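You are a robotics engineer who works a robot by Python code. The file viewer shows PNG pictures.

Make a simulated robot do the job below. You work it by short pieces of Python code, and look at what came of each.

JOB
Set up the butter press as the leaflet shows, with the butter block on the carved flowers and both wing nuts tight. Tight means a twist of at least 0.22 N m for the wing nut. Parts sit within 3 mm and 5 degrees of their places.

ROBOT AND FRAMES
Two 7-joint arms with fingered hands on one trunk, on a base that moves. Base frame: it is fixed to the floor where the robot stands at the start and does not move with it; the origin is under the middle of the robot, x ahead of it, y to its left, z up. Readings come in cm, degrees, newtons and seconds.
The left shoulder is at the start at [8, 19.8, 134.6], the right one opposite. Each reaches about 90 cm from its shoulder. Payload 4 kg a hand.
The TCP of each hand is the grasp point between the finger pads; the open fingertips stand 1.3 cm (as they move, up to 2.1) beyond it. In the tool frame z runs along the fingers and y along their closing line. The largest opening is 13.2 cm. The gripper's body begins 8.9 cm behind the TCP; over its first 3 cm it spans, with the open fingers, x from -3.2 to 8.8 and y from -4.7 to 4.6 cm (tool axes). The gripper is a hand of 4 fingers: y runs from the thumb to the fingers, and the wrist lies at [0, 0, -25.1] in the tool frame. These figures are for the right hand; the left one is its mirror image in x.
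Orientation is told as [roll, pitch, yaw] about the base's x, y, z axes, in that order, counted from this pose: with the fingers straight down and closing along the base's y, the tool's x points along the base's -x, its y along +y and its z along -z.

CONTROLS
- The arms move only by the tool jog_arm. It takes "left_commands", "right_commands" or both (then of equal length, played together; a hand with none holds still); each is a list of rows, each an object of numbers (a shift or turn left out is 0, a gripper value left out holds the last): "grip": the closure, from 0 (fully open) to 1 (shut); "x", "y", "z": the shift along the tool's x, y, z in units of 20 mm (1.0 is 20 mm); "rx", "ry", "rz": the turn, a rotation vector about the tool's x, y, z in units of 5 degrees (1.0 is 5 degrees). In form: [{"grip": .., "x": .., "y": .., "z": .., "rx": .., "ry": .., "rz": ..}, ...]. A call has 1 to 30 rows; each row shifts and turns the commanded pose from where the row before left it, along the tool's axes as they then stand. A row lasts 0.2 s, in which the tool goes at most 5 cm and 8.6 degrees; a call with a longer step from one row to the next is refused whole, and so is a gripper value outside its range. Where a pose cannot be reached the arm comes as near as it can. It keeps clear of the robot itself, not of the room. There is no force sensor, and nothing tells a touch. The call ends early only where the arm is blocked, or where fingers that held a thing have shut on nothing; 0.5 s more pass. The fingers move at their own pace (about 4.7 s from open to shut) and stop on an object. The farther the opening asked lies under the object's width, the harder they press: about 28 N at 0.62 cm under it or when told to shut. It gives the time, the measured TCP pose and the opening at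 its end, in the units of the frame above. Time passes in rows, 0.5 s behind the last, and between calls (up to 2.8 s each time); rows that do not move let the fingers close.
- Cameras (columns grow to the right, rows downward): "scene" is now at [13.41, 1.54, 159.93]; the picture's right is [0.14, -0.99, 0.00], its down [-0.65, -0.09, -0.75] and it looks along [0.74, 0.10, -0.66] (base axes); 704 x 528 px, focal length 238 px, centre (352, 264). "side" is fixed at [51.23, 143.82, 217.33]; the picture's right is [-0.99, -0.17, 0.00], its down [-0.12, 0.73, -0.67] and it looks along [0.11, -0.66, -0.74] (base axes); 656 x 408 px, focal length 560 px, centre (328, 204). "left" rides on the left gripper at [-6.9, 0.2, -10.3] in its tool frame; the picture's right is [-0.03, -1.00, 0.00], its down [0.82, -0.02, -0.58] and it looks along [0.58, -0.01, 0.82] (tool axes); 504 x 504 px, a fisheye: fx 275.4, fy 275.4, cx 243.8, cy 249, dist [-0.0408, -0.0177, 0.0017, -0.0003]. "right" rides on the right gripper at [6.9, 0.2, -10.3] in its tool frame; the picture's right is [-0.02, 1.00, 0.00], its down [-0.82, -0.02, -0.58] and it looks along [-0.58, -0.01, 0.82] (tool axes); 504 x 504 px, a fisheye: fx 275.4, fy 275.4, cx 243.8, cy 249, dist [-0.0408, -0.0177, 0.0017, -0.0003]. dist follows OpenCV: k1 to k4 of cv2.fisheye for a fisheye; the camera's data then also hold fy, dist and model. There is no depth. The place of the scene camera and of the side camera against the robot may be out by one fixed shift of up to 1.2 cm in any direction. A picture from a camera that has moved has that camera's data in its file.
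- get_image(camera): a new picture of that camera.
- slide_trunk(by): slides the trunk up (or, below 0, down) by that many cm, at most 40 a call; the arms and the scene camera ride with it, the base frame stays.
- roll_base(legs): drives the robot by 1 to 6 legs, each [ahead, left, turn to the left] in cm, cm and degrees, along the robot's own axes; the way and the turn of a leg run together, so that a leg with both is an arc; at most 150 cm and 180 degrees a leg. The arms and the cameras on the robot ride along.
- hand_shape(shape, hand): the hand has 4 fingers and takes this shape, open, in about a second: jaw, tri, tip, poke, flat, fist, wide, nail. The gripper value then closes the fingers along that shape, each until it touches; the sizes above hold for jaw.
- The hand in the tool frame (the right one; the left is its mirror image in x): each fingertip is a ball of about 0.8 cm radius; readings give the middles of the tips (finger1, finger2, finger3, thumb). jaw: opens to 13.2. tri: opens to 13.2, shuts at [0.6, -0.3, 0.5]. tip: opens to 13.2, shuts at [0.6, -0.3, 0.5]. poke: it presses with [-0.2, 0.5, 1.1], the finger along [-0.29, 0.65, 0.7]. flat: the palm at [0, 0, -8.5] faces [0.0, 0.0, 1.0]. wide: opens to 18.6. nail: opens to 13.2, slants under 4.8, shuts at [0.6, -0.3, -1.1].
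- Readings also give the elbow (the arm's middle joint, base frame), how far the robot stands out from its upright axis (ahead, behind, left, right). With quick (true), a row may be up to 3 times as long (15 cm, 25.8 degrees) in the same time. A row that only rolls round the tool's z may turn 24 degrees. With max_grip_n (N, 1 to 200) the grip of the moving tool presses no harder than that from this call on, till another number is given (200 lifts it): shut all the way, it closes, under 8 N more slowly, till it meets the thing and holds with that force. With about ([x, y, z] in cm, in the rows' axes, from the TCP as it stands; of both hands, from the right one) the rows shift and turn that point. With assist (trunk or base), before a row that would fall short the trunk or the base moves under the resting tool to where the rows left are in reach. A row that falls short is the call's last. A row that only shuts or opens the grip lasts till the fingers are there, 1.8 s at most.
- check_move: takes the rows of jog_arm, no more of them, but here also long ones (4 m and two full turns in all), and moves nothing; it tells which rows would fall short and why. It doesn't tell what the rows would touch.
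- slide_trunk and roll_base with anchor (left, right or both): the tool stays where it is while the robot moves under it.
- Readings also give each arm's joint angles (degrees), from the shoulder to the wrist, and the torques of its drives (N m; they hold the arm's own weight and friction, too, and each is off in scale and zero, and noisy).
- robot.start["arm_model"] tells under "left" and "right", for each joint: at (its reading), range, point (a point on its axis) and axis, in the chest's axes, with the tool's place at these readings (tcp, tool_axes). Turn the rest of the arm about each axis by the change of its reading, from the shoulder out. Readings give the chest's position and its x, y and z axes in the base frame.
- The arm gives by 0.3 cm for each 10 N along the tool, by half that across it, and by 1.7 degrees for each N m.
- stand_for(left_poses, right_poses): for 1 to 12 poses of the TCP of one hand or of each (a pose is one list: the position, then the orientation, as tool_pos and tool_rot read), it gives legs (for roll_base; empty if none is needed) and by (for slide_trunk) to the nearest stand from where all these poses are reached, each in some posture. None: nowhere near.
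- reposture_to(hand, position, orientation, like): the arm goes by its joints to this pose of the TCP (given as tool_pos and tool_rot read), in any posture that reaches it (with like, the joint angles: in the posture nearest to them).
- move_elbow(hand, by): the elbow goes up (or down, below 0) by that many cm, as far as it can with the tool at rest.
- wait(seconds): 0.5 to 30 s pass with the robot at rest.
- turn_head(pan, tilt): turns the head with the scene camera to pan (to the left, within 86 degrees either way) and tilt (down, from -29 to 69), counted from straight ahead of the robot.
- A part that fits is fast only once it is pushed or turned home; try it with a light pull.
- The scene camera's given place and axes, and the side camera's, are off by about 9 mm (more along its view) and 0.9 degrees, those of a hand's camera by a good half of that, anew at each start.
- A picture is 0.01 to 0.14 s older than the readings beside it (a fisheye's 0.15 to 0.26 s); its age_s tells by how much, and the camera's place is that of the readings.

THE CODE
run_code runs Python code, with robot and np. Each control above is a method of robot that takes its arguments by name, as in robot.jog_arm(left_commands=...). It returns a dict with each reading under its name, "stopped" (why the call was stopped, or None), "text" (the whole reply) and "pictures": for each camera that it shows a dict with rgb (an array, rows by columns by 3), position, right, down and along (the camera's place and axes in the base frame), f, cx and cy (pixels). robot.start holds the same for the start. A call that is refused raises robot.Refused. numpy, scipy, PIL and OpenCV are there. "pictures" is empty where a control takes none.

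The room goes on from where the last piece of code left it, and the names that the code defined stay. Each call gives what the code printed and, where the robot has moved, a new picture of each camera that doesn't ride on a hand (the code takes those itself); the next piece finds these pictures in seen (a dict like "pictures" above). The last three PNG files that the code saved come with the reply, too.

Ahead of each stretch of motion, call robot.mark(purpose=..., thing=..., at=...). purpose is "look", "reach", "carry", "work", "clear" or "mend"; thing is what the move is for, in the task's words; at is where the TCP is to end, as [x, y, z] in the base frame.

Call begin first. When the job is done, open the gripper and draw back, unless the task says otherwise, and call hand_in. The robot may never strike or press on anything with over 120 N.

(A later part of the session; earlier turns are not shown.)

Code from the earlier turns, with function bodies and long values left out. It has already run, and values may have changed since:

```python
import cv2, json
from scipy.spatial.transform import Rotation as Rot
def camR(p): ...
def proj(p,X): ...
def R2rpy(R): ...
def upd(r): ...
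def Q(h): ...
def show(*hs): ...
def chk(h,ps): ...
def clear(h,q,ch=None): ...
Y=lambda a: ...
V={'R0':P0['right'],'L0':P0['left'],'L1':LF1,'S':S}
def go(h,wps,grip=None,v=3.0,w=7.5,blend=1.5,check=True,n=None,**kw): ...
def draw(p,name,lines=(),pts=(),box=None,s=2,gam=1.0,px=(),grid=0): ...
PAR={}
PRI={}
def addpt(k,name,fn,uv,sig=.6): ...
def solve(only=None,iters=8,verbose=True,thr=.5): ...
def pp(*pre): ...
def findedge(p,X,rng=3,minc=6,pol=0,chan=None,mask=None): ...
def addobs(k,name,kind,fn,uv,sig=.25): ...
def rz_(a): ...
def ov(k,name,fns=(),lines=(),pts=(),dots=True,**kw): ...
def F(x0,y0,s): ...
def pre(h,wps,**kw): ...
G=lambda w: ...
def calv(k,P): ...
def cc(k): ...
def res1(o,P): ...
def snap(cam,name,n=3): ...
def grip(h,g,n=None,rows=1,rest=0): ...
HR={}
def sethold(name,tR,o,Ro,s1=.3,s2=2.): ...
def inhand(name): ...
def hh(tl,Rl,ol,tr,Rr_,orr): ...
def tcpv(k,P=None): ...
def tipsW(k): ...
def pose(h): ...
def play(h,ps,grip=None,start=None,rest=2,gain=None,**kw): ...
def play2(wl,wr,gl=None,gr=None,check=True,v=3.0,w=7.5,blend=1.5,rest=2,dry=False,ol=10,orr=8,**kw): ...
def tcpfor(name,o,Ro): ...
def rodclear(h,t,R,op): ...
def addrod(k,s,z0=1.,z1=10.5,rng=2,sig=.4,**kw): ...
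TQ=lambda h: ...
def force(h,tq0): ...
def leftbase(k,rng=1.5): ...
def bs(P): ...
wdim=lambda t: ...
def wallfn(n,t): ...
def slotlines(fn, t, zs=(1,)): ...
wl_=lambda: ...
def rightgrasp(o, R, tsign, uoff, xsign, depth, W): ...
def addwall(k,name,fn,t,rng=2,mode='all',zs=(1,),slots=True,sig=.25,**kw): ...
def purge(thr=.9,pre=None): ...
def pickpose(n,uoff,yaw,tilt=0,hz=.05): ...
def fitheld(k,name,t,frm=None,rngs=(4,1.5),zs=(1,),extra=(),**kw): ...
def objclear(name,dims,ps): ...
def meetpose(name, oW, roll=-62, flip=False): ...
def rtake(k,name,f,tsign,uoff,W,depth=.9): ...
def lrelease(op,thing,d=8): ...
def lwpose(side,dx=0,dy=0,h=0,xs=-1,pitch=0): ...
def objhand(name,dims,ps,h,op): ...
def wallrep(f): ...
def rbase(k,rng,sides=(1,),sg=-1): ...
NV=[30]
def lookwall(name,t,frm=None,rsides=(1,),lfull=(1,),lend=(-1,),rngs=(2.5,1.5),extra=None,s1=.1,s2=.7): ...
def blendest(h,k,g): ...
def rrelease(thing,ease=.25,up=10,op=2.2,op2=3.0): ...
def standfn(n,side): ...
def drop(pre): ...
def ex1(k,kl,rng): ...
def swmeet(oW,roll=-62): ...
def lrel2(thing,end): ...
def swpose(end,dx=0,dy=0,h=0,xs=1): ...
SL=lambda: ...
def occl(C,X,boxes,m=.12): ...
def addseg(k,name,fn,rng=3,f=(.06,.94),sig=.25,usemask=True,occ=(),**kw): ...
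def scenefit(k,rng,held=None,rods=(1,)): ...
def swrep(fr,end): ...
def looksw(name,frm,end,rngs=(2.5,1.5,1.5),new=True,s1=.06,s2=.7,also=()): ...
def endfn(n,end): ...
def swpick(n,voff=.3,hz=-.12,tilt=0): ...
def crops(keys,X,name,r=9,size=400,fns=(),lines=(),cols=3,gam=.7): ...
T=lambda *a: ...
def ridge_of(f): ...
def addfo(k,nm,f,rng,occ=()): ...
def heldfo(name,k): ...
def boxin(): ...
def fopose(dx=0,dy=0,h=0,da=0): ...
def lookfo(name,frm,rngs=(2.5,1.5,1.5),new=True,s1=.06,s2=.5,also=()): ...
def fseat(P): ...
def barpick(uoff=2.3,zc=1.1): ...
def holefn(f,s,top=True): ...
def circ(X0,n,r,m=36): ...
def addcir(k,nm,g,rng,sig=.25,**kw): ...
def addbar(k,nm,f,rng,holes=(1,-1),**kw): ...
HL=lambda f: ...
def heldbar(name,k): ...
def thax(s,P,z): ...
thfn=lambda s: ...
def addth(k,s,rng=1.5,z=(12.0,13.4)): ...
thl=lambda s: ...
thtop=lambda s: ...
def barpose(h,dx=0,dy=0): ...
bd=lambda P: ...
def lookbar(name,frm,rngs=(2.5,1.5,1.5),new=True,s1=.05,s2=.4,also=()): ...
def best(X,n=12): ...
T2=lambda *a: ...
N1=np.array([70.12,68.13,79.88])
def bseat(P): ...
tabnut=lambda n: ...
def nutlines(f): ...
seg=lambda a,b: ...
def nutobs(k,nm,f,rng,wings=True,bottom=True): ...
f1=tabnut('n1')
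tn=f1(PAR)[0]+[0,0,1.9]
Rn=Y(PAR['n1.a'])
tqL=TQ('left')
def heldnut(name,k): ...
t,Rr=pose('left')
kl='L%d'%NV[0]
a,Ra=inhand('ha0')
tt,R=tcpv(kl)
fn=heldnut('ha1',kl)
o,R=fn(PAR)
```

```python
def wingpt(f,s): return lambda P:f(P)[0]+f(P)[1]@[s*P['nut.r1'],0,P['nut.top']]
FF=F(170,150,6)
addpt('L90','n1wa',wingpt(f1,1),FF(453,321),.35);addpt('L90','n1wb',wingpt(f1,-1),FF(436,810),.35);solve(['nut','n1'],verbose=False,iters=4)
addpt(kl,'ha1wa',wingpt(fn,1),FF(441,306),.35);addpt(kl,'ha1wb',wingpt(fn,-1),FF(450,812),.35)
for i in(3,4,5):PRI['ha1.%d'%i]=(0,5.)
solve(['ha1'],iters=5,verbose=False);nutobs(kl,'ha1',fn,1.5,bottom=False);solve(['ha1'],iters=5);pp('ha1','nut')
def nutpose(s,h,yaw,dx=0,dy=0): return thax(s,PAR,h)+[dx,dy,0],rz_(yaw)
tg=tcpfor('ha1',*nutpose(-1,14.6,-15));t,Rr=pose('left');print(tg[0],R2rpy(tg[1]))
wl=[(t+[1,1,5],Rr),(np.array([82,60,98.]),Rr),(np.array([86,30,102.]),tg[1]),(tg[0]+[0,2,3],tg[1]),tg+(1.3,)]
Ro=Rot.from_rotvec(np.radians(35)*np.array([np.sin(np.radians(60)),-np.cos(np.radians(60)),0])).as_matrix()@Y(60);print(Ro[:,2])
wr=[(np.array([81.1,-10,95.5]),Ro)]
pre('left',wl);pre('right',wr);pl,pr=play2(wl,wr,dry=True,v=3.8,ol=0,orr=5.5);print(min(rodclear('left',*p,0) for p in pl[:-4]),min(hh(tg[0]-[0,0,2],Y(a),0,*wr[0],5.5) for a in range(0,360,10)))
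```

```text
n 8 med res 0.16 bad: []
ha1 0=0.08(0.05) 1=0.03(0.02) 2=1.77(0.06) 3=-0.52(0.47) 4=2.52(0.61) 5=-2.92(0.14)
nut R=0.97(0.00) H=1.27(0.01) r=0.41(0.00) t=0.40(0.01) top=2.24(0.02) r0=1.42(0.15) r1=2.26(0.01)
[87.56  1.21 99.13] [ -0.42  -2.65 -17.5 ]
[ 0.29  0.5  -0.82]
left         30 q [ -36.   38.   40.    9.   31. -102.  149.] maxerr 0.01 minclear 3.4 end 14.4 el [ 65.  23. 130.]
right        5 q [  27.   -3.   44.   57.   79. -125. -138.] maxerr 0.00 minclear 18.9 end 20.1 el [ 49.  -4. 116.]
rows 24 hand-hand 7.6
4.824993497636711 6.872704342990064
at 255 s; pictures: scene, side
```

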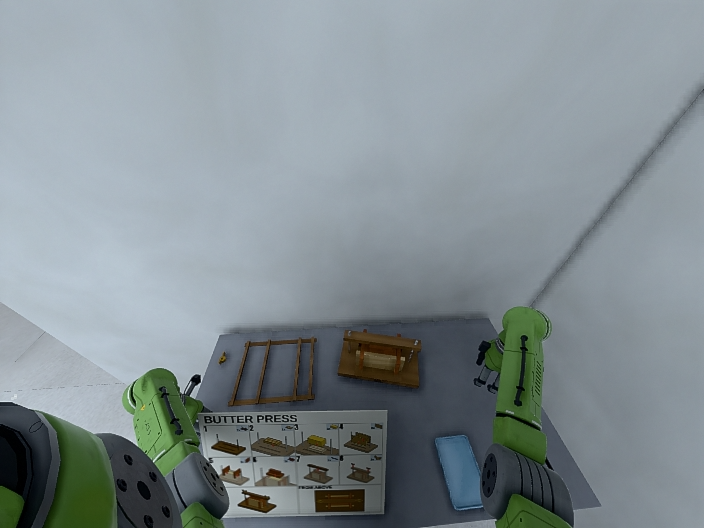

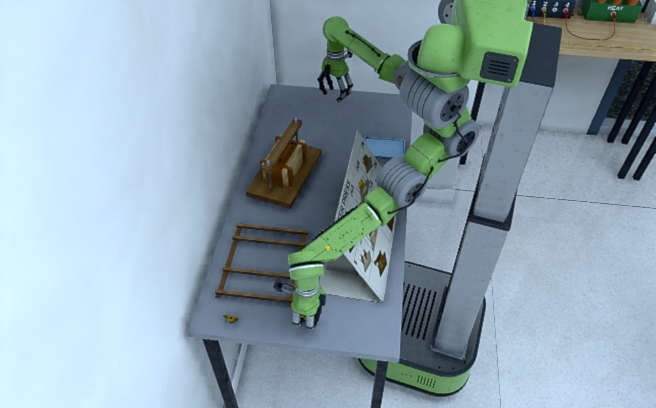

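```python
play2(wl,wr,gr=G(5.5),v=3.8,ol=0,orr=5.5);show()
NV[0]+=1;k,kl='R%d'%NV[0],'L%d'%NV[0];snap('right',k);snap('left',kl)
a,Ra=inhand('ha1');tt,R=tcpv(kl);sethold('ha2',(tt,R),tt+R@a,R@Ra,.07,1.5);fn=heldnut('ha2',kl)
for rng in(3,1.5):
    for kk in(k,kl):scenefit(kk,rng)
    solve(['v_'+k,'v_'+kl],iters=5,thr=.8)
ov(kl,'a.png',[bseat],lines=nutlines(fn)+thl(-1)[:1],s=2,gam=.8);ov(k,'b.png',[bseat],s=2,gam=.8)
CF=crops([k,kl],thax(-1,PAR,15),'c.png',r=3.3,size=600,cols=2,lines=nutlines(fn)+thl(-1)[:1])
```

```text
rows 24 hand-hand 7.6
left err [-0.08  0.1  -0.04] [0.19 0.21 0.06]
right err [-0.06  0.11 -0.09] [ 0.06  0.41 -0.11]
left [87.47, 1.32, 99.04] [-0.3, -2.4, -17.4] w 0.0 q [-35.6, 35.2, 40.7, 13.8, 32.6, -105.7, 151.0] el [64.73, 23.4, 128.2] 
   tq [-0.17, 19.28, 13.61, 6.64, 0.03, 0.05, -0.13] tips [[-1.76, 0.79, 0.52], [1.84, 0.57, 0.56], [1.87, -0.86, 0.34], [-1.85, -0.63, 0.53]]
right [81.07, -9.77, 95.46] [0.5, -34.9, 59.7] w 5.52 q [27.4, -5.1, 46.9, 56.2, 79.4, -125.3, -136.7] el [49.22, -3.78, 115.5] 
   tq [0.11, 11.0, 10.84, 6.46, 0.51, 0.44, 0.02] tips [[1.69, 3.47, 0.53], [-1.77, 3.52, 0.49], [-1.79, -3.6, 0.54], [1.73, -3.59, 0.5]]
t 261.0 chest [34.78, 24.08, 142.42] base [34.82, 24.39, -9.6]
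n 52 med res 0.28 bad: [(('R92', 'w2(1, 0, 0)'), 1.5), (('R92', 'e1(1, 0, 0)'), 1.0), (('R92', 'e2(0, 0, 1)'), 1.4), (('L92', 'e1(1, 1, 0)'), 2.2), (('L92', 'e1(2, 1, 0)'), 1.7), (('L92', 'e2(1, 1, 1)'), 0.9), (('L92', 'bb(2, 0, 0)'), 3.8)]
n 51 med res 0.28 bad: [(('R92', 'w2(1, 0, 0)'), 1.1), (('R92', 'e1(1, 0, 0)'), 1.0), (('R92', 'e2(0, 0, 1)'), 0.9), (('L92', 'e1(2, 1, 0)'), 1.0), (('L92', 'e2(1, 1, 1)'), 0.8)]
at 261 s; pictures: scene, side, a.png, b.png, c.png
```

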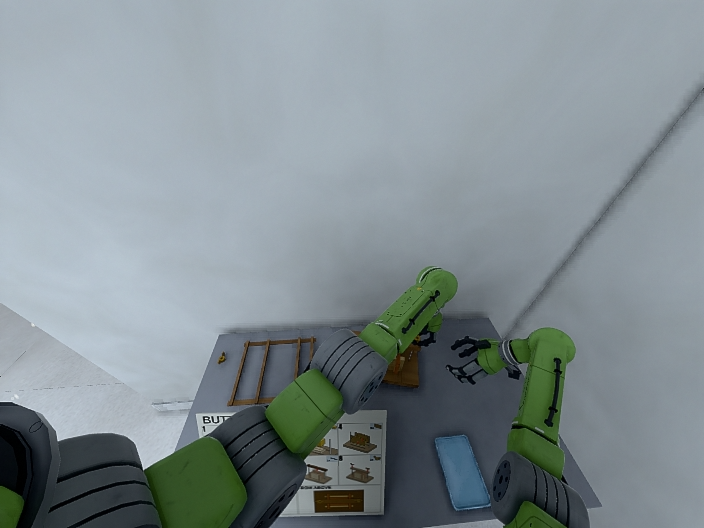

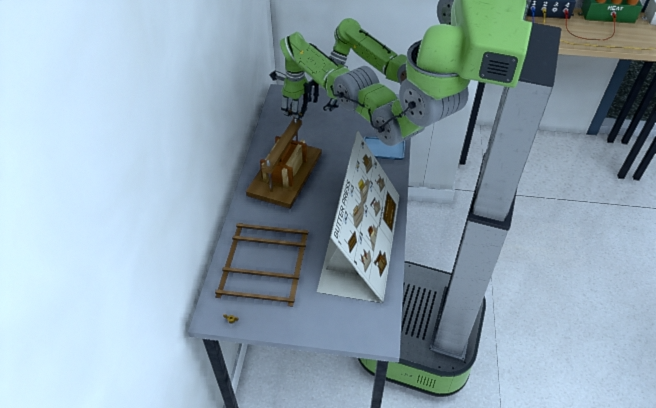

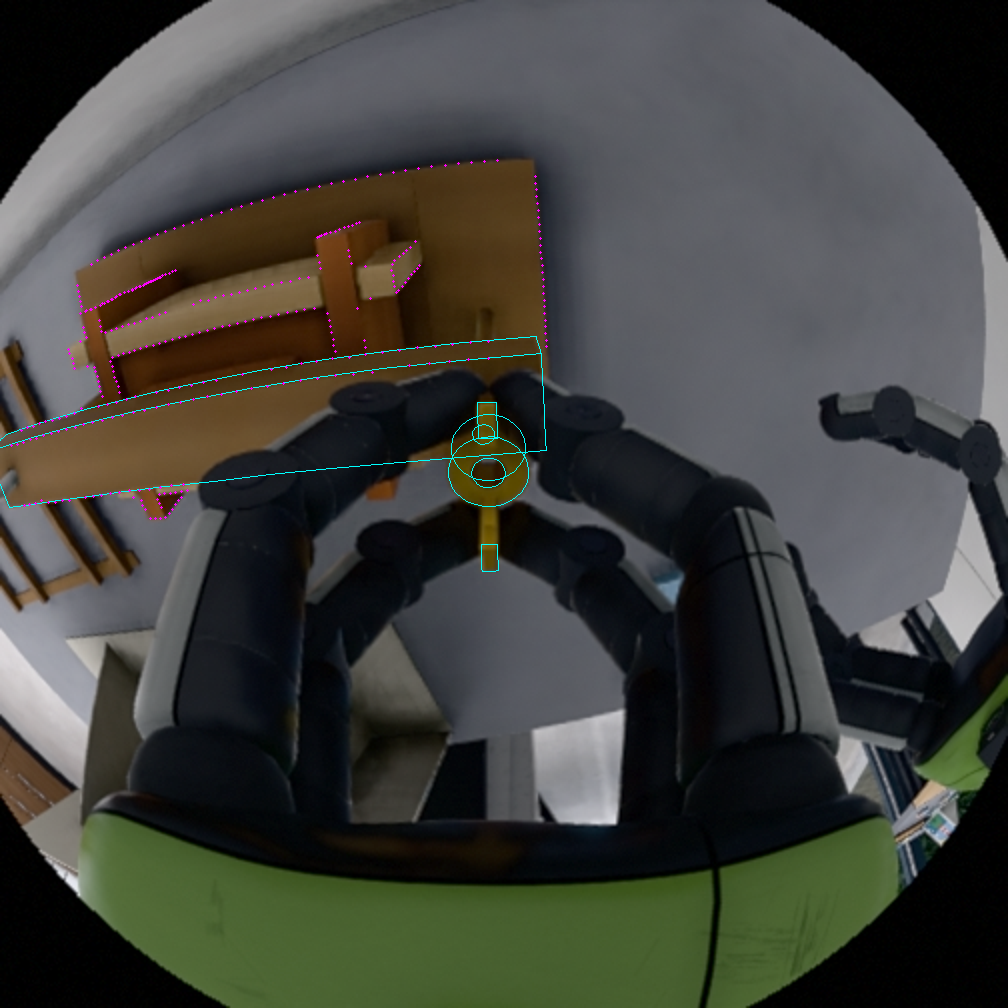

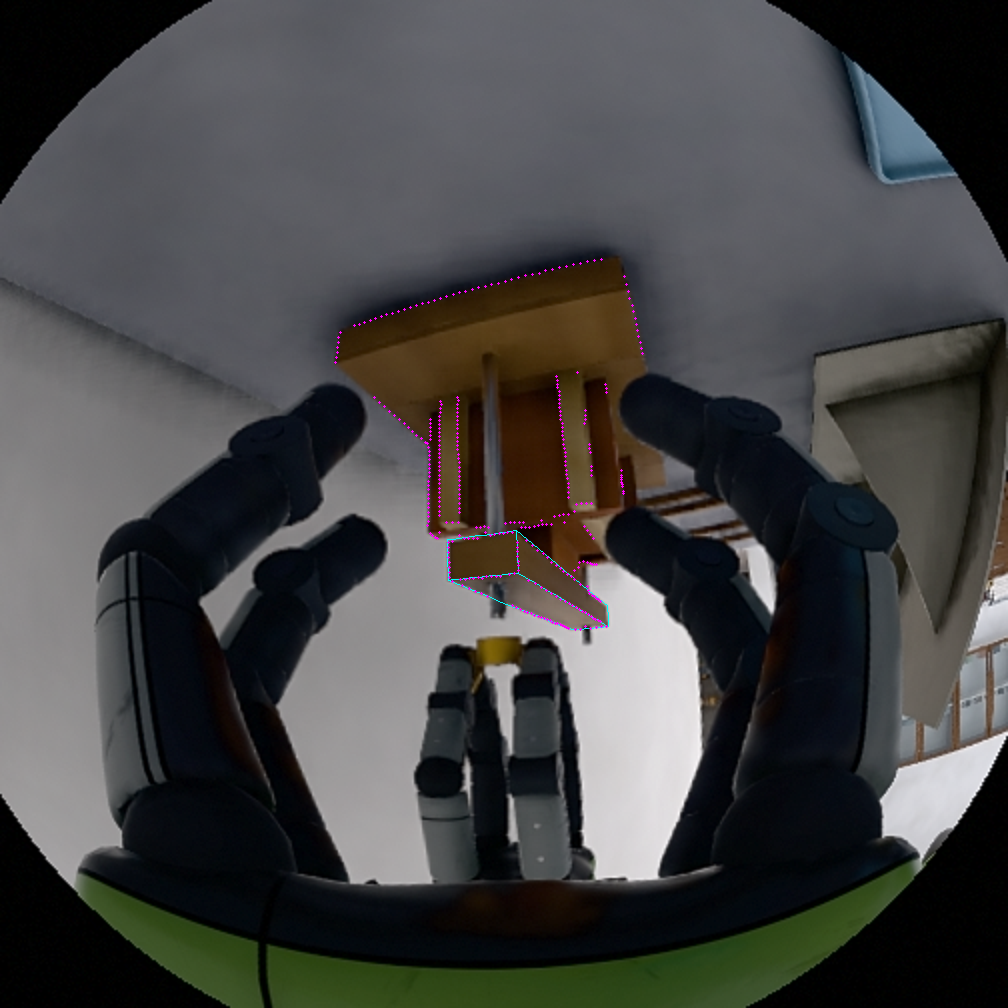

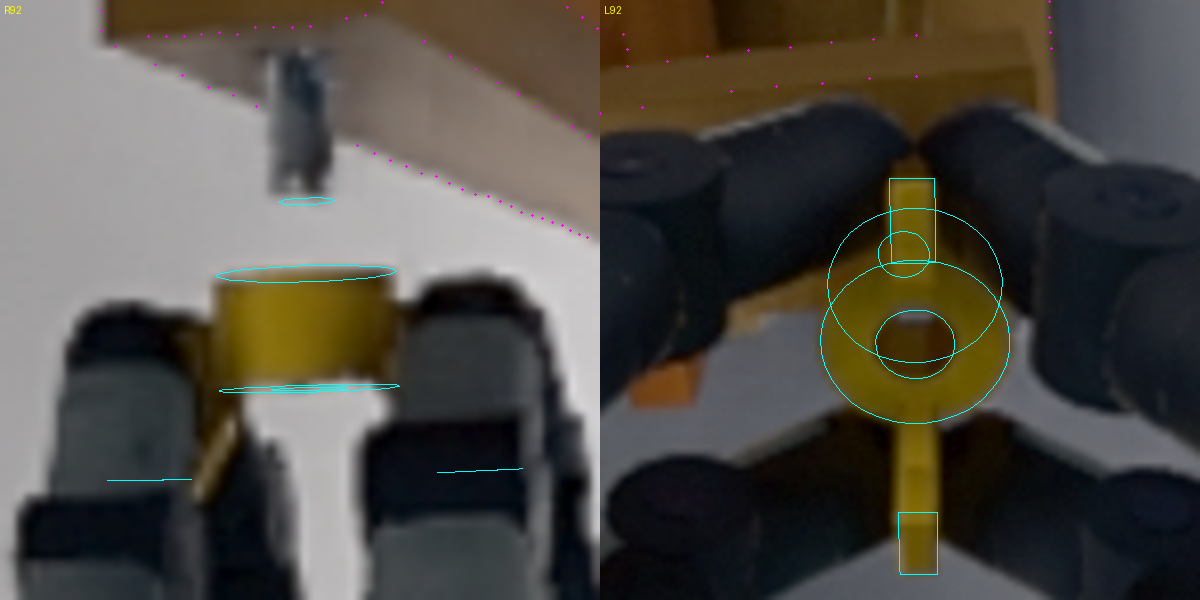

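```python
_res1=globals().get('_res1',res1)
def res1(o,P):
    if o['kind']!='crv': return _res1(o,P)
    p=V[o['k']];c=calv(o['k'],P);M=camR(p);C=p['position']+M@c[:3];d=o['d']@(M@cv2.Rodrigues(np.radians(c[3:]))[0]).T
    X=o['fn'](P)-C;X=X/np.linalg.norm(X,axis=1)[:,None];m=X[:-1]+X[1:];m/=np.linalg.norm(m,axis=1)[:,None];j=(d@m.T).argmax(1);n=np.cross(X[j],X[j+1]);n/=np.linalg.norm(n,axis=1)[:,None]
    return (d*n).sum(1)*p['f']
YC=(.6,.4,-1)
def nutside(k,nm,f,rng=1.5,top=False):
    p=cc(k);o,R=f(PAR)[:2];c=R.T@(p['position']-o);a0=np.arctan2(c[1],c[0]);th=a0+np.linspace(-1.05,1.05,17)
    g=lambda P:np.c_[np.cos(th),np.sin(th),0*th]*P['nut.R']@f(P)[1].T+f(P)[0];addobs(k,nm+'rim','crv',g,findedge(p,g(PAR),rng,minc=8),.2)
    for e in(-1,1):
        X=np.c_[[np.cos(a0+e*np.pi/2)*PAR['nut.R']]*8,[np.sin(a0+e*np.pi/2)*PAR['nut.R']]*8,np.linspace(.08,.35,8)]@R.T+o
        addobs(k,nm+'side%d'%e,'cyl',lambda P:(f(P)[0],f(P)[0]+f(P)[1][:,2],P['nut.R']),findedge(p,X,rng,minc=8),.4)
def wingends(k,nm,f,rng=1.5):
    for s in(-1,1):
        g=lambda P,s=s:np.array([[s*P['nut.r1'],e*P['nut.t']/2,P['nut.top']] for e in(-1,1)])@f(P)[1].T+f(P)[0];addseg(k,nm+'we%d'%s,g,rng=rng,f=(.2,.8),usemask=False,sig=.35)
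def nutrep(f,s):
    o,R=f(PAR)[:2];print('nut off',(o-thax(s,PAR,0)).round(3),'axis lean deg',np.degrees(R[:2,2]).round(2),'yaw %.1f'%np.degrees(np.arctan2(R[1,0],R[0,0])))
for rng in(2,1.5):
    nutobs(kl,'ha2',fn,rng,bottom=False);wingends(kl,'ha2',fn);nutside(k,'ha2',fn,rng);addth(k,-1,z=(12.6,13.5));addrod(k,-1,1,8.5,rng=1.5)
    solve(['ha2','v_'+k,'v_'+kl],iters=5,thr=.7)
pp('ha2');nutrep(fn,-1);print(tcpv(kl)[0]-pose('left')[0],inhand('ha2'))
CF=crops([k,kl],thax(-1,PAR,15),'c.png',r=3.3,size=600,cols=2,lines=nutlines(fn)+thl(-1)[:1])
```

```text
n 66 med res 0.24 bad: [(('R92', 'w2(1, 0, 0)'), 1.1), (('R92', 'e1(1, 0, 0)'), 1.1), (('R92', 'e2(0, 0, 0)'), 0.8), (('R92', 'e2(0, 0, 1)'), 0.9), (('R92', 'bb(1, 0, 0)'), 0.7), (('L92', 'e1(2, 1, 0)'), 1.0), (('L92', 'e2(1, 1, 1)'), 0.8), (('L92', 'ha2w-11'), 0.9), (('R92', 'rod-11'), 0.8)]
n 66 med res 0.24 bad: [(('R92', 'w2(1, 0, 0)'), 1.1), (('R92', 'e1(1, 0, 0)'), 1.1), (('R92', 'e2(0, 0, 0)'), 0.8), (('R92', 'e2(0, 0, 1)'), 0.9), (('R92', 'bb(1, 0, 0)'), 0.7), (('L92', 'e1(2, 1, 0)'), 1.0), (('L92', 'e2(1, 1, 1)'), 0.8), (('L92', 'ha2w-11'), 0.9), (('R92', 'rod-11'), 0.8)]
ha2 0=0.06(0.02) 1=0.03(0.02) 2=1.75(0.02) 3=0.30(0.45) 4=-0.61(0.27) 5=-0.21(0.17)
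nut off [-0.02 -0.13 14.63] axis lean deg [-0.21  0.28] yaw -14.8
[ 0.01 -0.19  0.03] (array([0.06, 0.03, 1.75]), array([[-1.  ,  0.05, -0.04],
       [ 0.05,  1.  , -0.  ],
       [ 0.04, -0.  , -1.  ]]))
at 261 s; pictures: c.png
```

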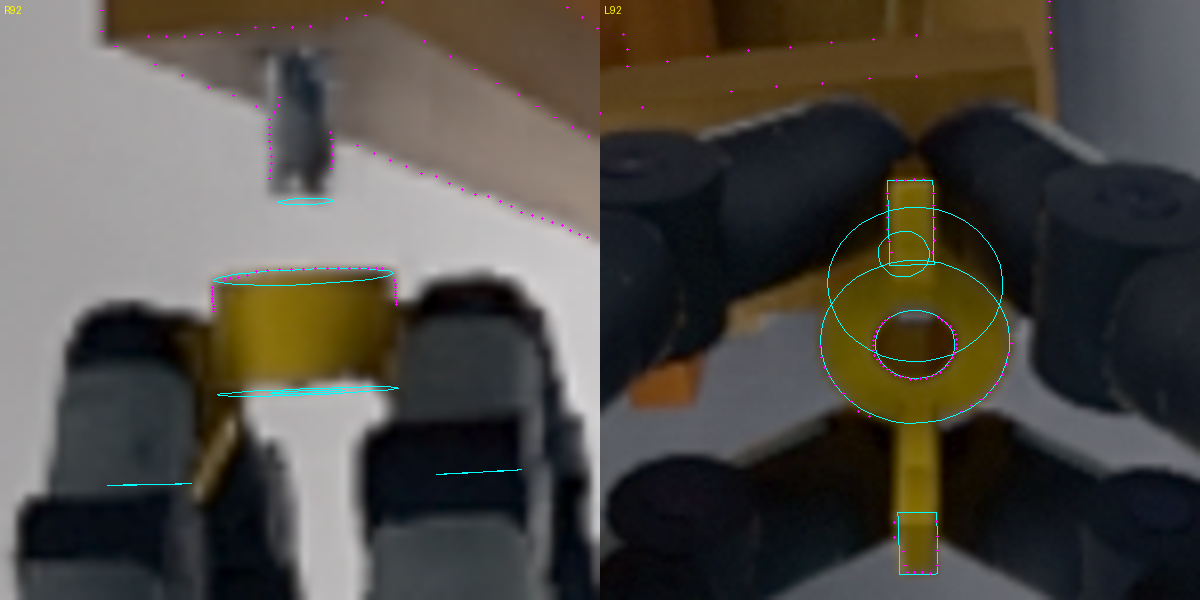

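```python
def looknut(name,frm,s,rngs=(2.5,1.5),s1=.05,s2=1.2,side=True):
    NV[0]+=1;k,kl='R%d'%NV[0],'L%d'%NV[0];snap('right',k);snap('left',kl)
    a,Ra=inhand(frm);tt,R=tcpv(kl);sethold(name,(tt,R),tt+R@a,R@Ra,s1,s2);fn=heldnut(name,kl)
    for kk in(k,kl):scenefit(kk,3)
    solve(['v_'+k,'v_'+kl],iters=4,verbose=False)
    for i,rng in enumerate(rngs):
        for kk in(k,kl):scenefit(kk,1.5)
        nutobs(kl,name,fn,rng,bottom=False);wingends(kl,name,fn);addth(k,s,z=(12.4,13.));addrod(k,s,1,8.5,rng=1.5)
        if side:nutside(k,name,fn,rng)
        solve([name,'v_'+k,'v_'+kl],iters=5,thr=1.1,verbose=i==len(rngs)-1)
    pp(name);nutrep(fn,s);print('vis-est',tcpv(kl)[0]-pose('left')[0])
    crops([k,kl],thax(s,PAR,14.3),'c.png',r=3.3,size=600,cols=2,lines=nutlines(fn)+thl(s)[:1]);return k,kl,fn
blendest('left',kl,.8);tqL=TQ('left')
go('left',[tcpfor('ha2',*nutpose(-1,13.95,-15))+(.35,)],blend=0);print(force('left',tqL))
k,kl,fn=looknut('ha3','ha2',-1)
```

```text
left err [-0.02  0.15 -0.02] [-0.21 -0.19 -0.19]
[ 0.26 -0.11 -0.3 ]
n 66 med res 0.25 bad: []
ha3 0=0.05(0.02) 1=0.03(0.01) 2=1.75(0.02) 3=-0.12(0.44) 4=-0.13(0.27) 5=-0.02(0.17)
nut off [-0.01  0.11 13.89] axis lean deg [-0.14 -0.08] yaw -15.2
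vis-est [-0.02  0.11 -0.07]
at 262 s; pictures: scene, side, c.png
```

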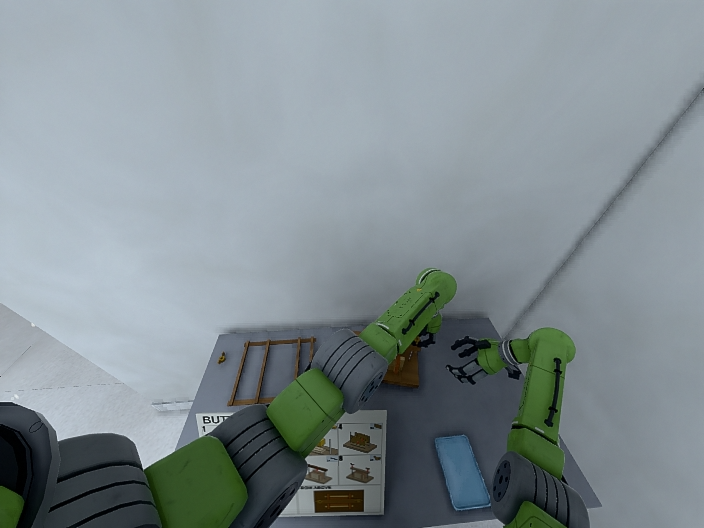

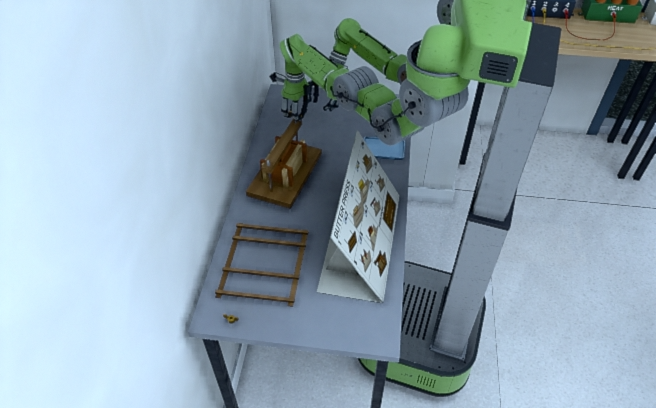

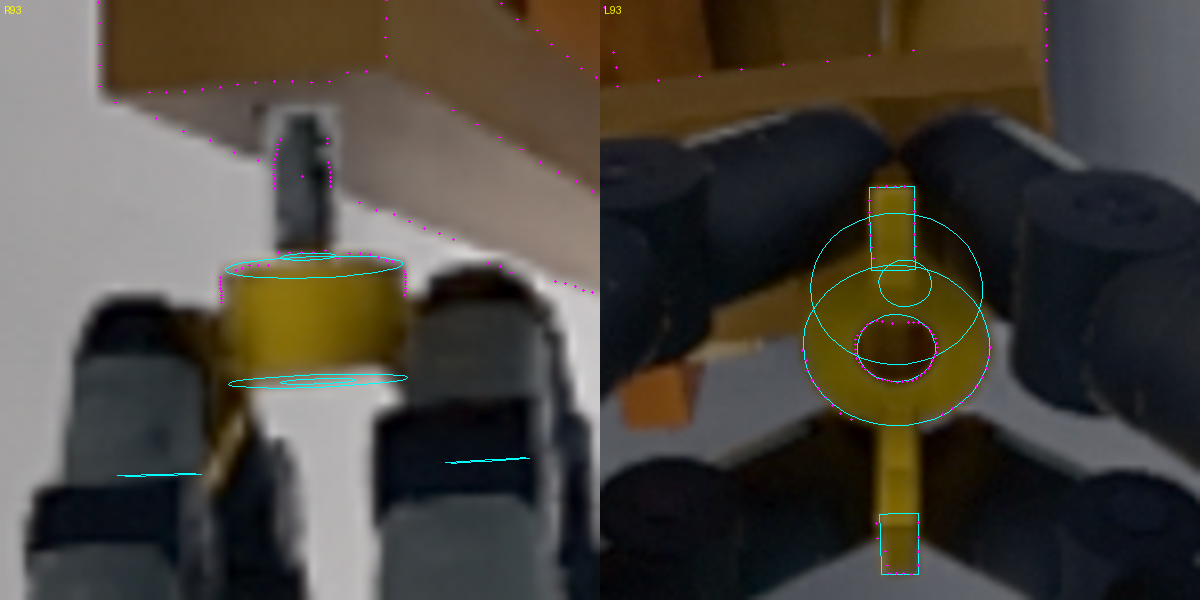

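```python
blendest('left',kl,.55);tqL=TQ('left')
go('left',[tcpfor('ha3',*nutpose(-1,13.83,-15))+(.15,),tcpfor('ha3',*nutpose(-1,13.48,-15))+(.18,)],blend=0);print(force('left',tqL))
k,kl,fn=looknut('ha4','ha3',-1);show('left')
```

```text
left err [-0.04  0.05  0.04] [-0.14  0.07 -0.23]
[-1.33  1.32  0.11]
n 66 med res 0.21 bad: [(('R94', 'w2(1, 0, 0)'), 1.1)]
ha4 0=0.03(0.02) 1=0.02(0.01) 2=1.73(0.02) 3=0.35(0.43) 4=-0.21(0.27) 5=-0.19(0.17)
nut off [-0.02  0.04 13.54] axis lean deg [0.01 0.34] yaw -15.1
vis-est [-0.03  0.05  0.04]
left [87.52, 1.24, 97.96] [-0.5, -1.9, -17.9] w 0.0 q [-35.5, 37.0, 37.6, 13.4, 32.1, -103.9, 149.5] el [64.98, 23.44, 128.14] 
   tq [-0.18, 17.9, 13.37, 6.07, -0.01, -0.25, -0.05] tips [[-1.76, 0.79, 0.52], [1.84, 0.57, 0.56], [1.87, -0.86, 0.34], [-1.85, -0.63, 0.53]]
t 263.0 chest [34.82, 24.05, 142.42] base [34.82, 24.39, -9.6]
at 263 s; pictures: scene, side, c.png
```

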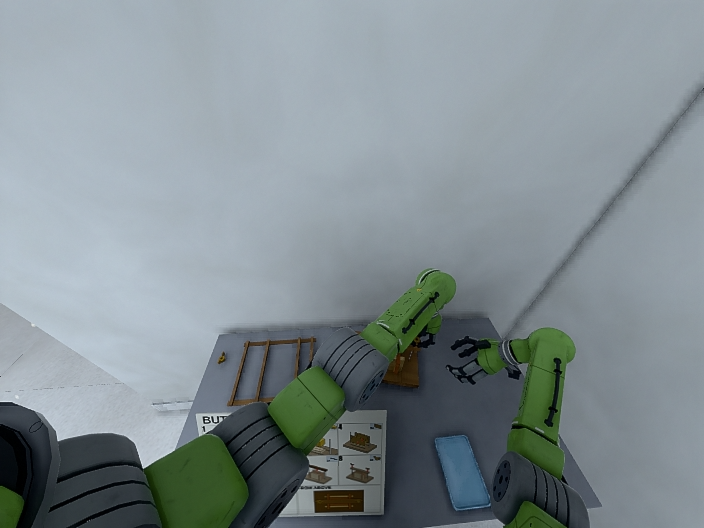

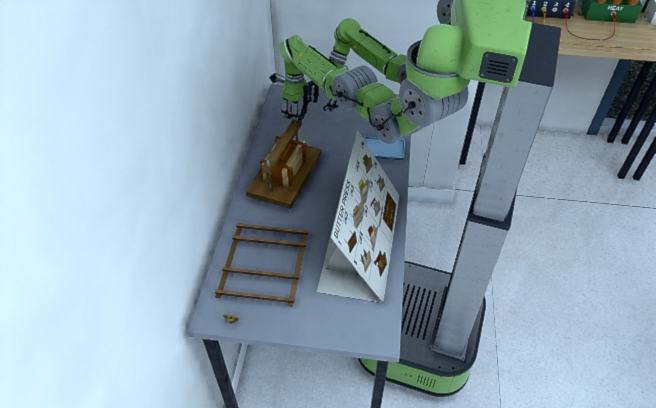

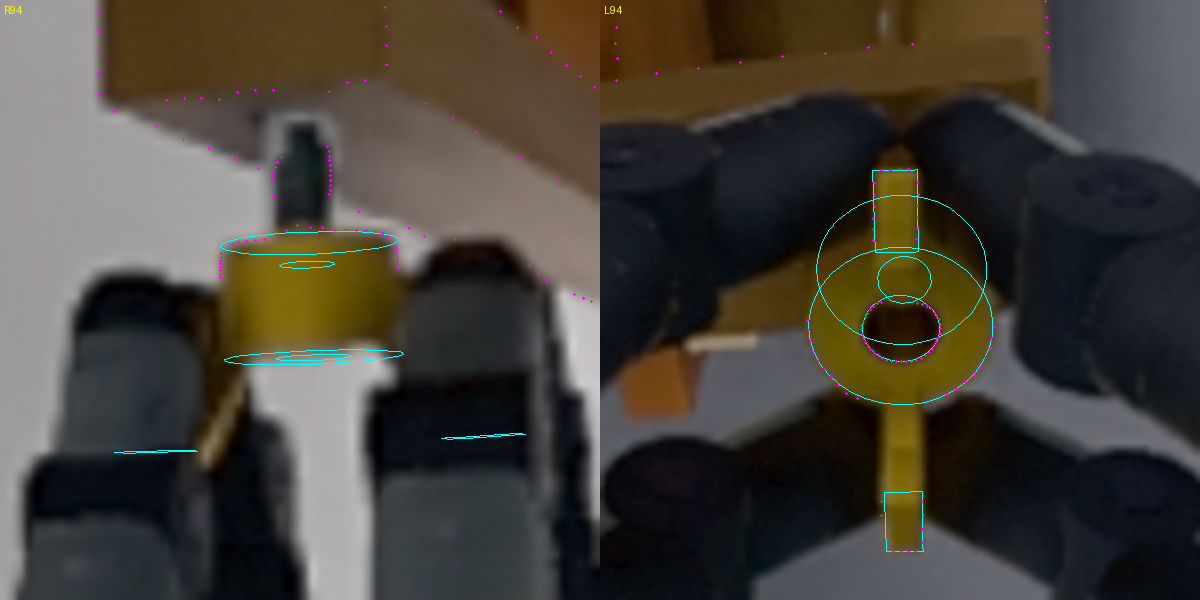

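```python
t,Rr=pose('left');robot.mark(purpose='work',thing='wing nut',at=(t-[0,0,.3]).tolist())
go('left',[(t-[0,0,.2],Rr)],blend=0);print(force('left',tqL),TQ('left')-tqL)
k,kl,fn=looknut('ha5','ha4',-1)
```

```text
left err [-0.01  0.1   0.06] [-0.17 -0.03 -0.16]
[-2.21  1.92 -1.22] [ 0.07 -1.76 -1.65 -1.24  0.08 -0.52  0.  ]
n 66 med res 0.25 bad: [(('R95', 'th-1-1'), 1.1)]
ha5 0=0.01(0.02) 1=0.01(0.01) 2=1.71(0.02) 3=0.55(0.43) 4=-0.09(0.27) 5=-0.07(0.17)
nut off [-0.02  0.03 13.38] axis lean deg [0.15 0.92] yaw -15.0
vis-est [-0.05  0.06  0.07]
at 264 s; pictures: scene, side, c.png
```

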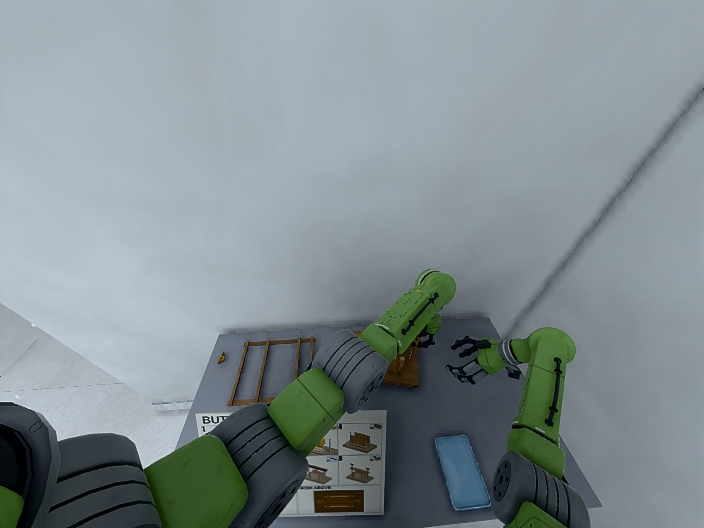

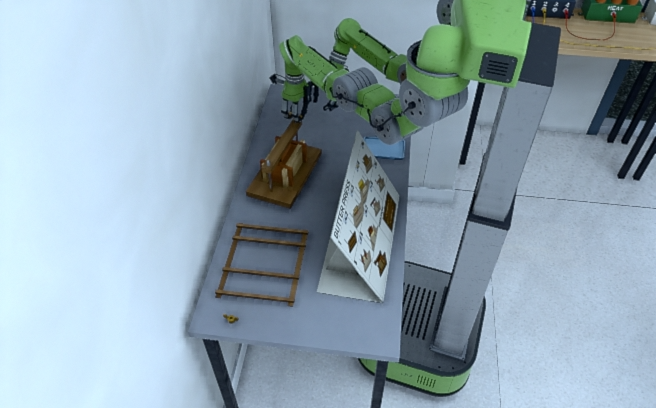

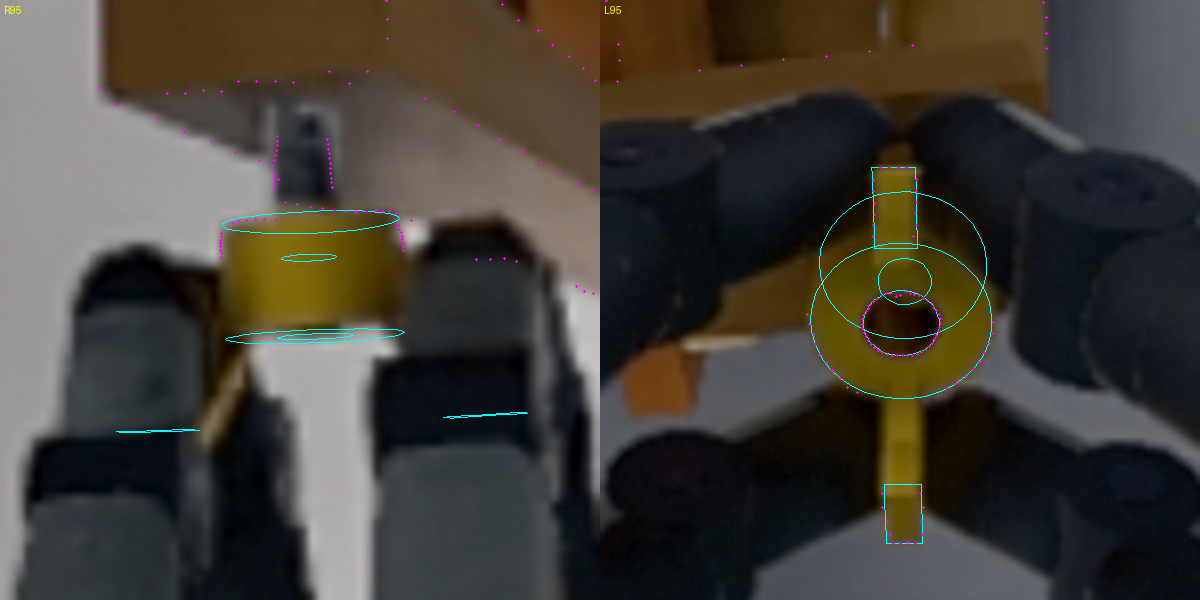

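```python
t,Rr=pose('left')
go('left',[(t+[.05,-.05,-.25],Rr,.15)],blend=0);print(force('left',tqL),TQ('left')-tqL)
k,kl,fn=looknut('ha6','ha5',-1)
```

```text
left err [-0.13  0.19 -0.06] [-0.04  0.17 -0.15]
[-0.33  0.28  0.34] [ 0.08  0.32 -0.02 -0.12  0.02 -0.07  0.  ]
n 66 med res 0.26 bad: []
ha6 0=0.04(0.02) 1=0.02(0.02) 2=1.71(0.02) 3=-0.40(0.44) 4=0.59(0.27) 5=0.17(0.16)
nut off [-0.06 -0.01 12.95] axis lean deg [0.67 0.27] yaw -15.1
vis-est [-0.11  0.05 -0.13]
at 265 s; pictures: scene, side, c.png
```

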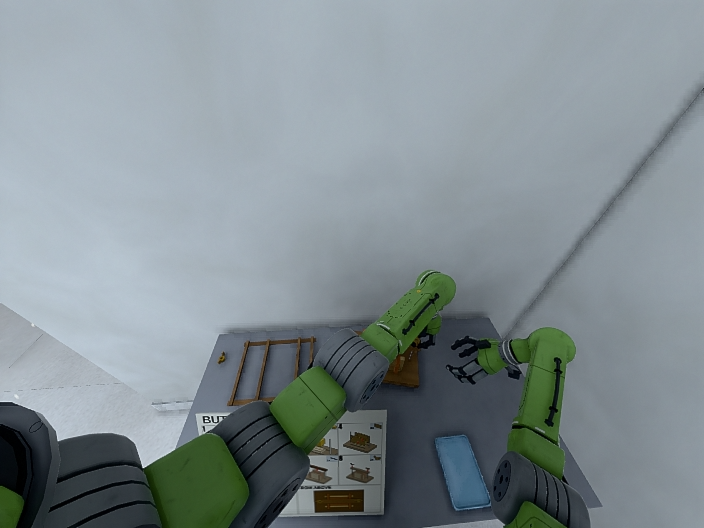

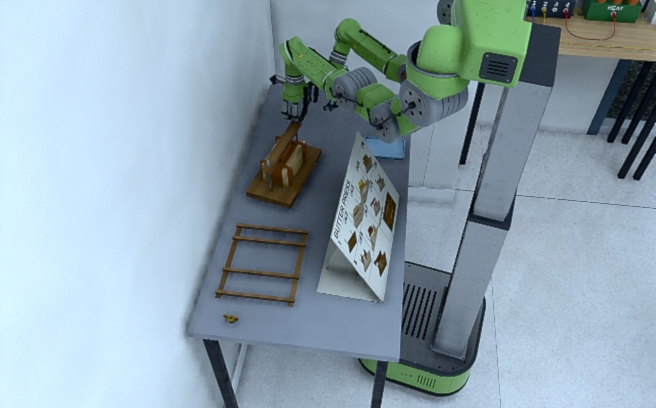

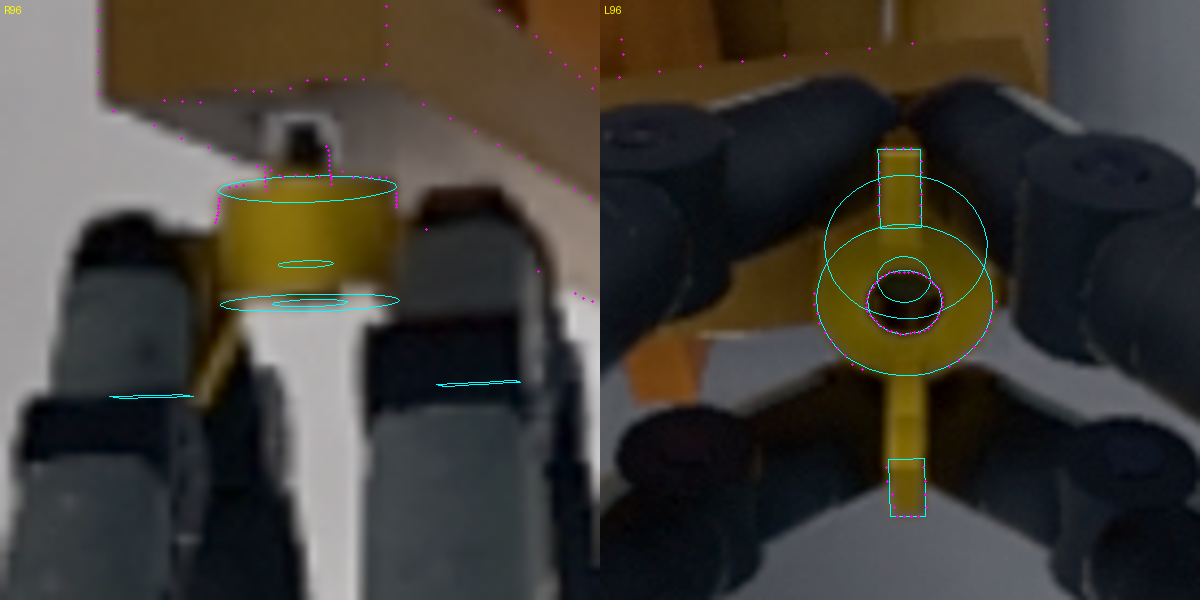

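```python
t,Rr=pose('left')
go('left',[(t+[0,0,-.45],Rr,.23)],blend=0);print(force('left',tqL),TQ('left')-tqL)
def addth(k,s,rng=1.5,z=None): pass
k,kl,fn=looknut('ha7','ha6',-1)
```

```text
left err [-0.03  0.13 -0.03] [-0.06  0.14 -0.11]
[-2.46  1.93  1.15] [-0.09 -0.35 -0.72 -0.54  0.11 -0.53  0.03]
n 64 med res 0.29 bad: []
ha7 0=0.04(0.02) 1=0.04(0.01) 2=1.70(0.02) 3=-0.64(0.43) 4=0.15(0.28) 5=0.37(0.18)
nut off [ 0.   -0.03 12.62] axis lean deg [ 0.6 -0.4] yaw -15.5
vis-est [-0.05  0.02 -0.01]
at 266 s; pictures: scene, side, c.png
```

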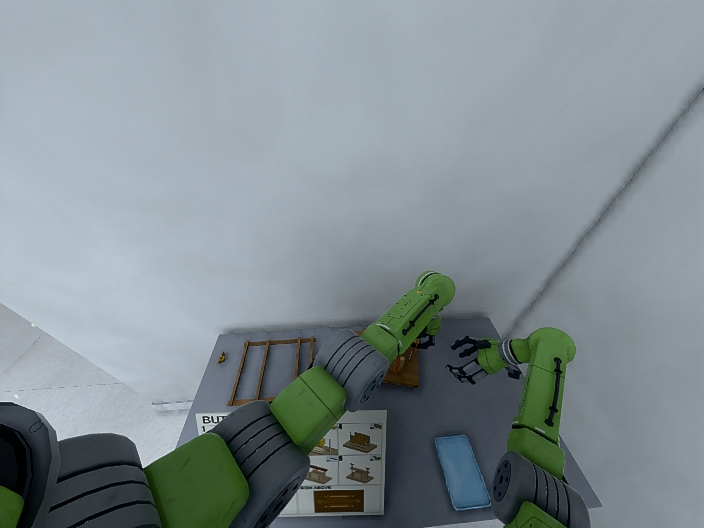

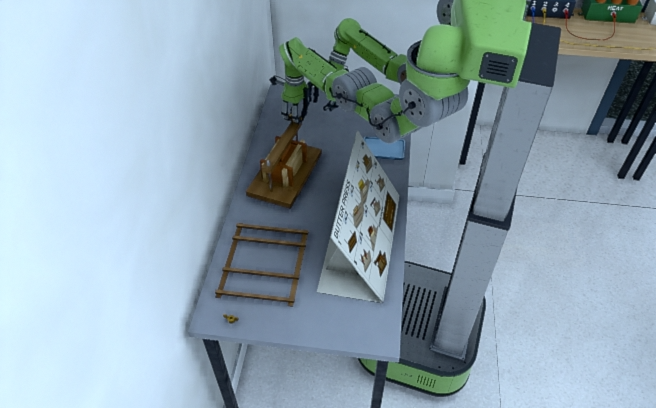

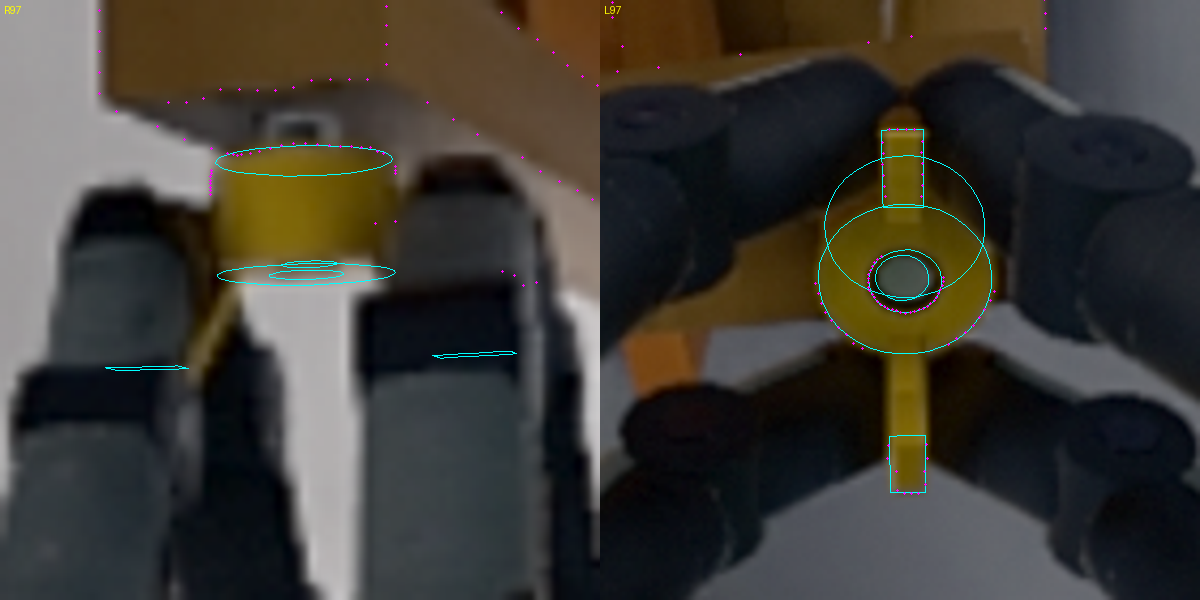

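```python
t,Rr=pose('left')
go('left',[(t+[.05,-.04,-.35],Rr,.18)],blend=0);print(force('left',tqL),TQ('left')-tqL)
k,kl,fn=looknut('ha8','ha7',-1)
```

```text
left err [-0.06  0.17  0.28] [-0.09  0.07 -0.18]
[ 1.1   0.7  -5.92] [ 0.85 -2.74 -2.94 -1.87 -0.29 -0.12 -0.01]
n 62 med res 0.24 bad: []
ha8 0=0.06(0.02) 1=0.03(0.02) 2=1.64(0.02) 3=0.04(0.47) 4=0.73(0.28) 5=-0.01(0.20)
nut off [-0.   -0.03 12.62] axis lean deg [ 1.29 -0.57] yaw -15.5
vis-est [-0.09  0.05  0.28]
at 267 s; pictures: scene, side, c.png
```

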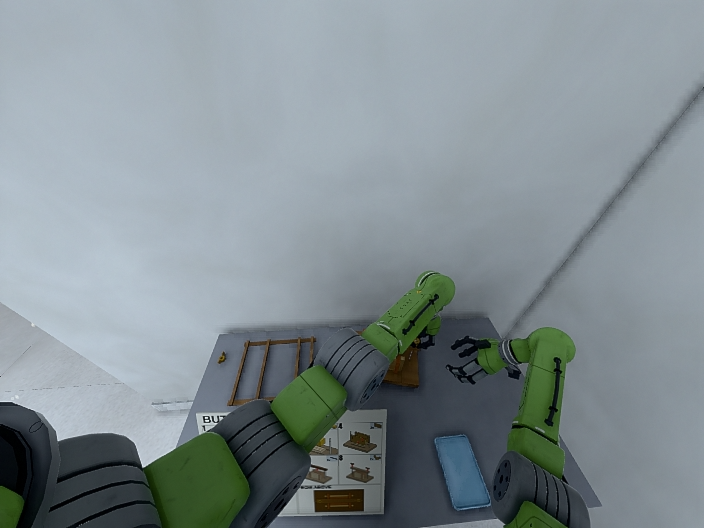

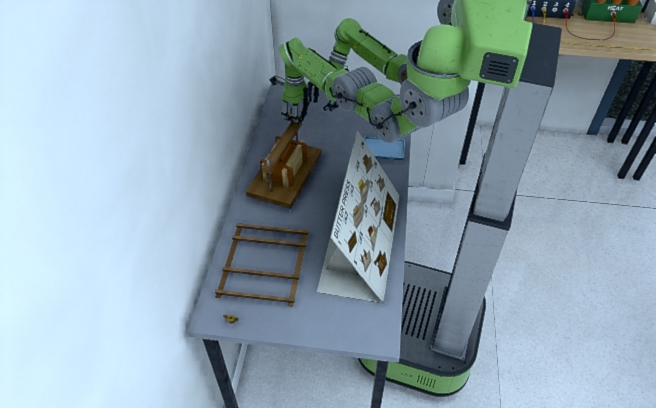

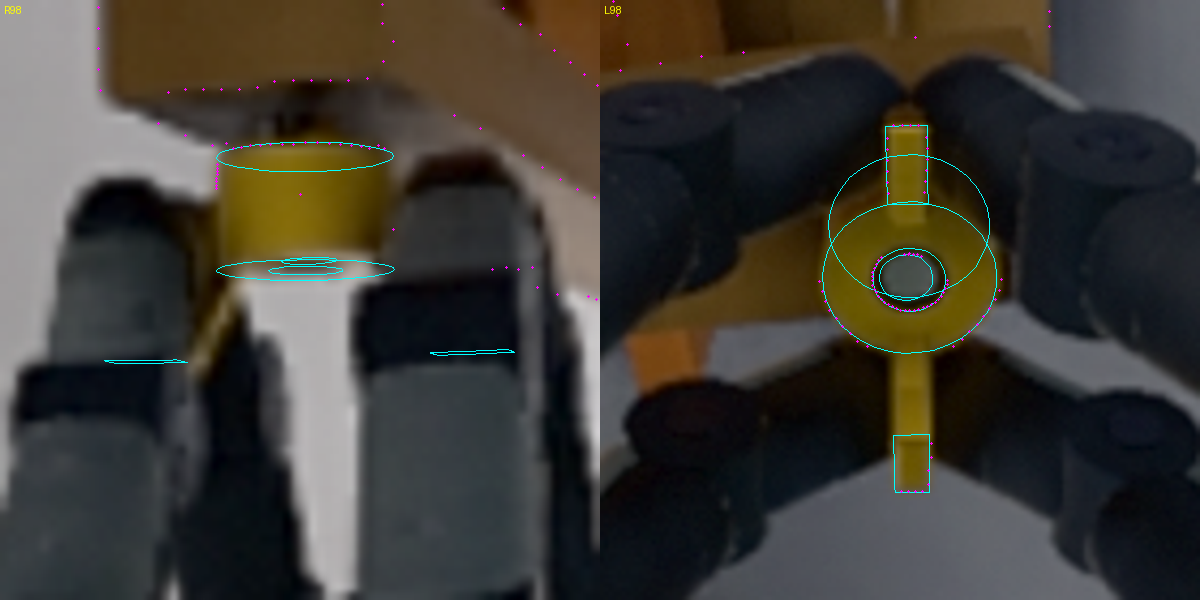

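```python
def turnps(h,c,ang,step,dz=0,shift=(0,0)):
    t,R=pose(h);n=int(np.ceil(abs(ang)/step));return [(c+rz_(ang*i/n)@(t-c)+np.r_[shift,dz]*i/n,rz_(ang*i/n)@R) for i in range(1,n+1)]
def nutaxis(h,name):
    t,R=pose(h);a,Ra=inhand(name);return t+R@(a+.9*Ra[:,2])
robot.mark(purpose='work',thing='wing nut',at=pose('left')[0].tolist())
ps=turnps('left',nutaxis('left','ha8'),-150,8.4,dz=.02);print(chk('left',ps)[:200])
play('left',ps,gain=0);print(force('left',tqL),TQ('left')-tqL);show('left')
k,kl,fn=looknut('ha9','ha8',-1)
```

```text
every row is in reach
left fingertips at the last pose, as now bent (base frame): [[86.0, 0.0, 96.3], [89.5, 1.0, 96.3], [89.2, 2.3, 96.3], [85.7, 1.4, 96.3]]
left err [-0.13  0.04  0.26] [-0.3  -0.34  0.03]
[-0.49 -2.31 -6.39] [-1.05 -1.6  -3.15 -1.82  0.48  0.48 -0.06]
left [87.51, 1.28, 96.95] [0.1, -1.6, -167.7] w 0.0 q [-34.7, 45.4, 17.9, 25.9, 36.6, -109.5, 1.6] el [65.94, 22.91, 126.17] 
   tq [-1.51, 16.83, 10.79, 4.84, 0.43, 0.57, -0.16] tips [[-1.76, 0.79, 0.52], [1.76, 0.69, 0.41], [1.87, -0.86, 0.34], [-1.76, -0.64, 0.51]]
t 270.7 chest [34.89, 24.27, 142.27] base [34.82, 24.39, -9.5]
n 64 med res 0.22 bad: []
ha9 0=0.03(0.02) 1=0.02(0.02) 2=1.60(0.02) 3=0.32(0.44) 4=-0.12(0.28) 5=-0.40(0.16)
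nut off [ 0.01 -0.06 12.56] axis lean deg [-1.19 -0.21] yaw -164.6
vis-est [-0.09  0.03  0.16]
at 271 s; pictures: scene, side, c.png
```

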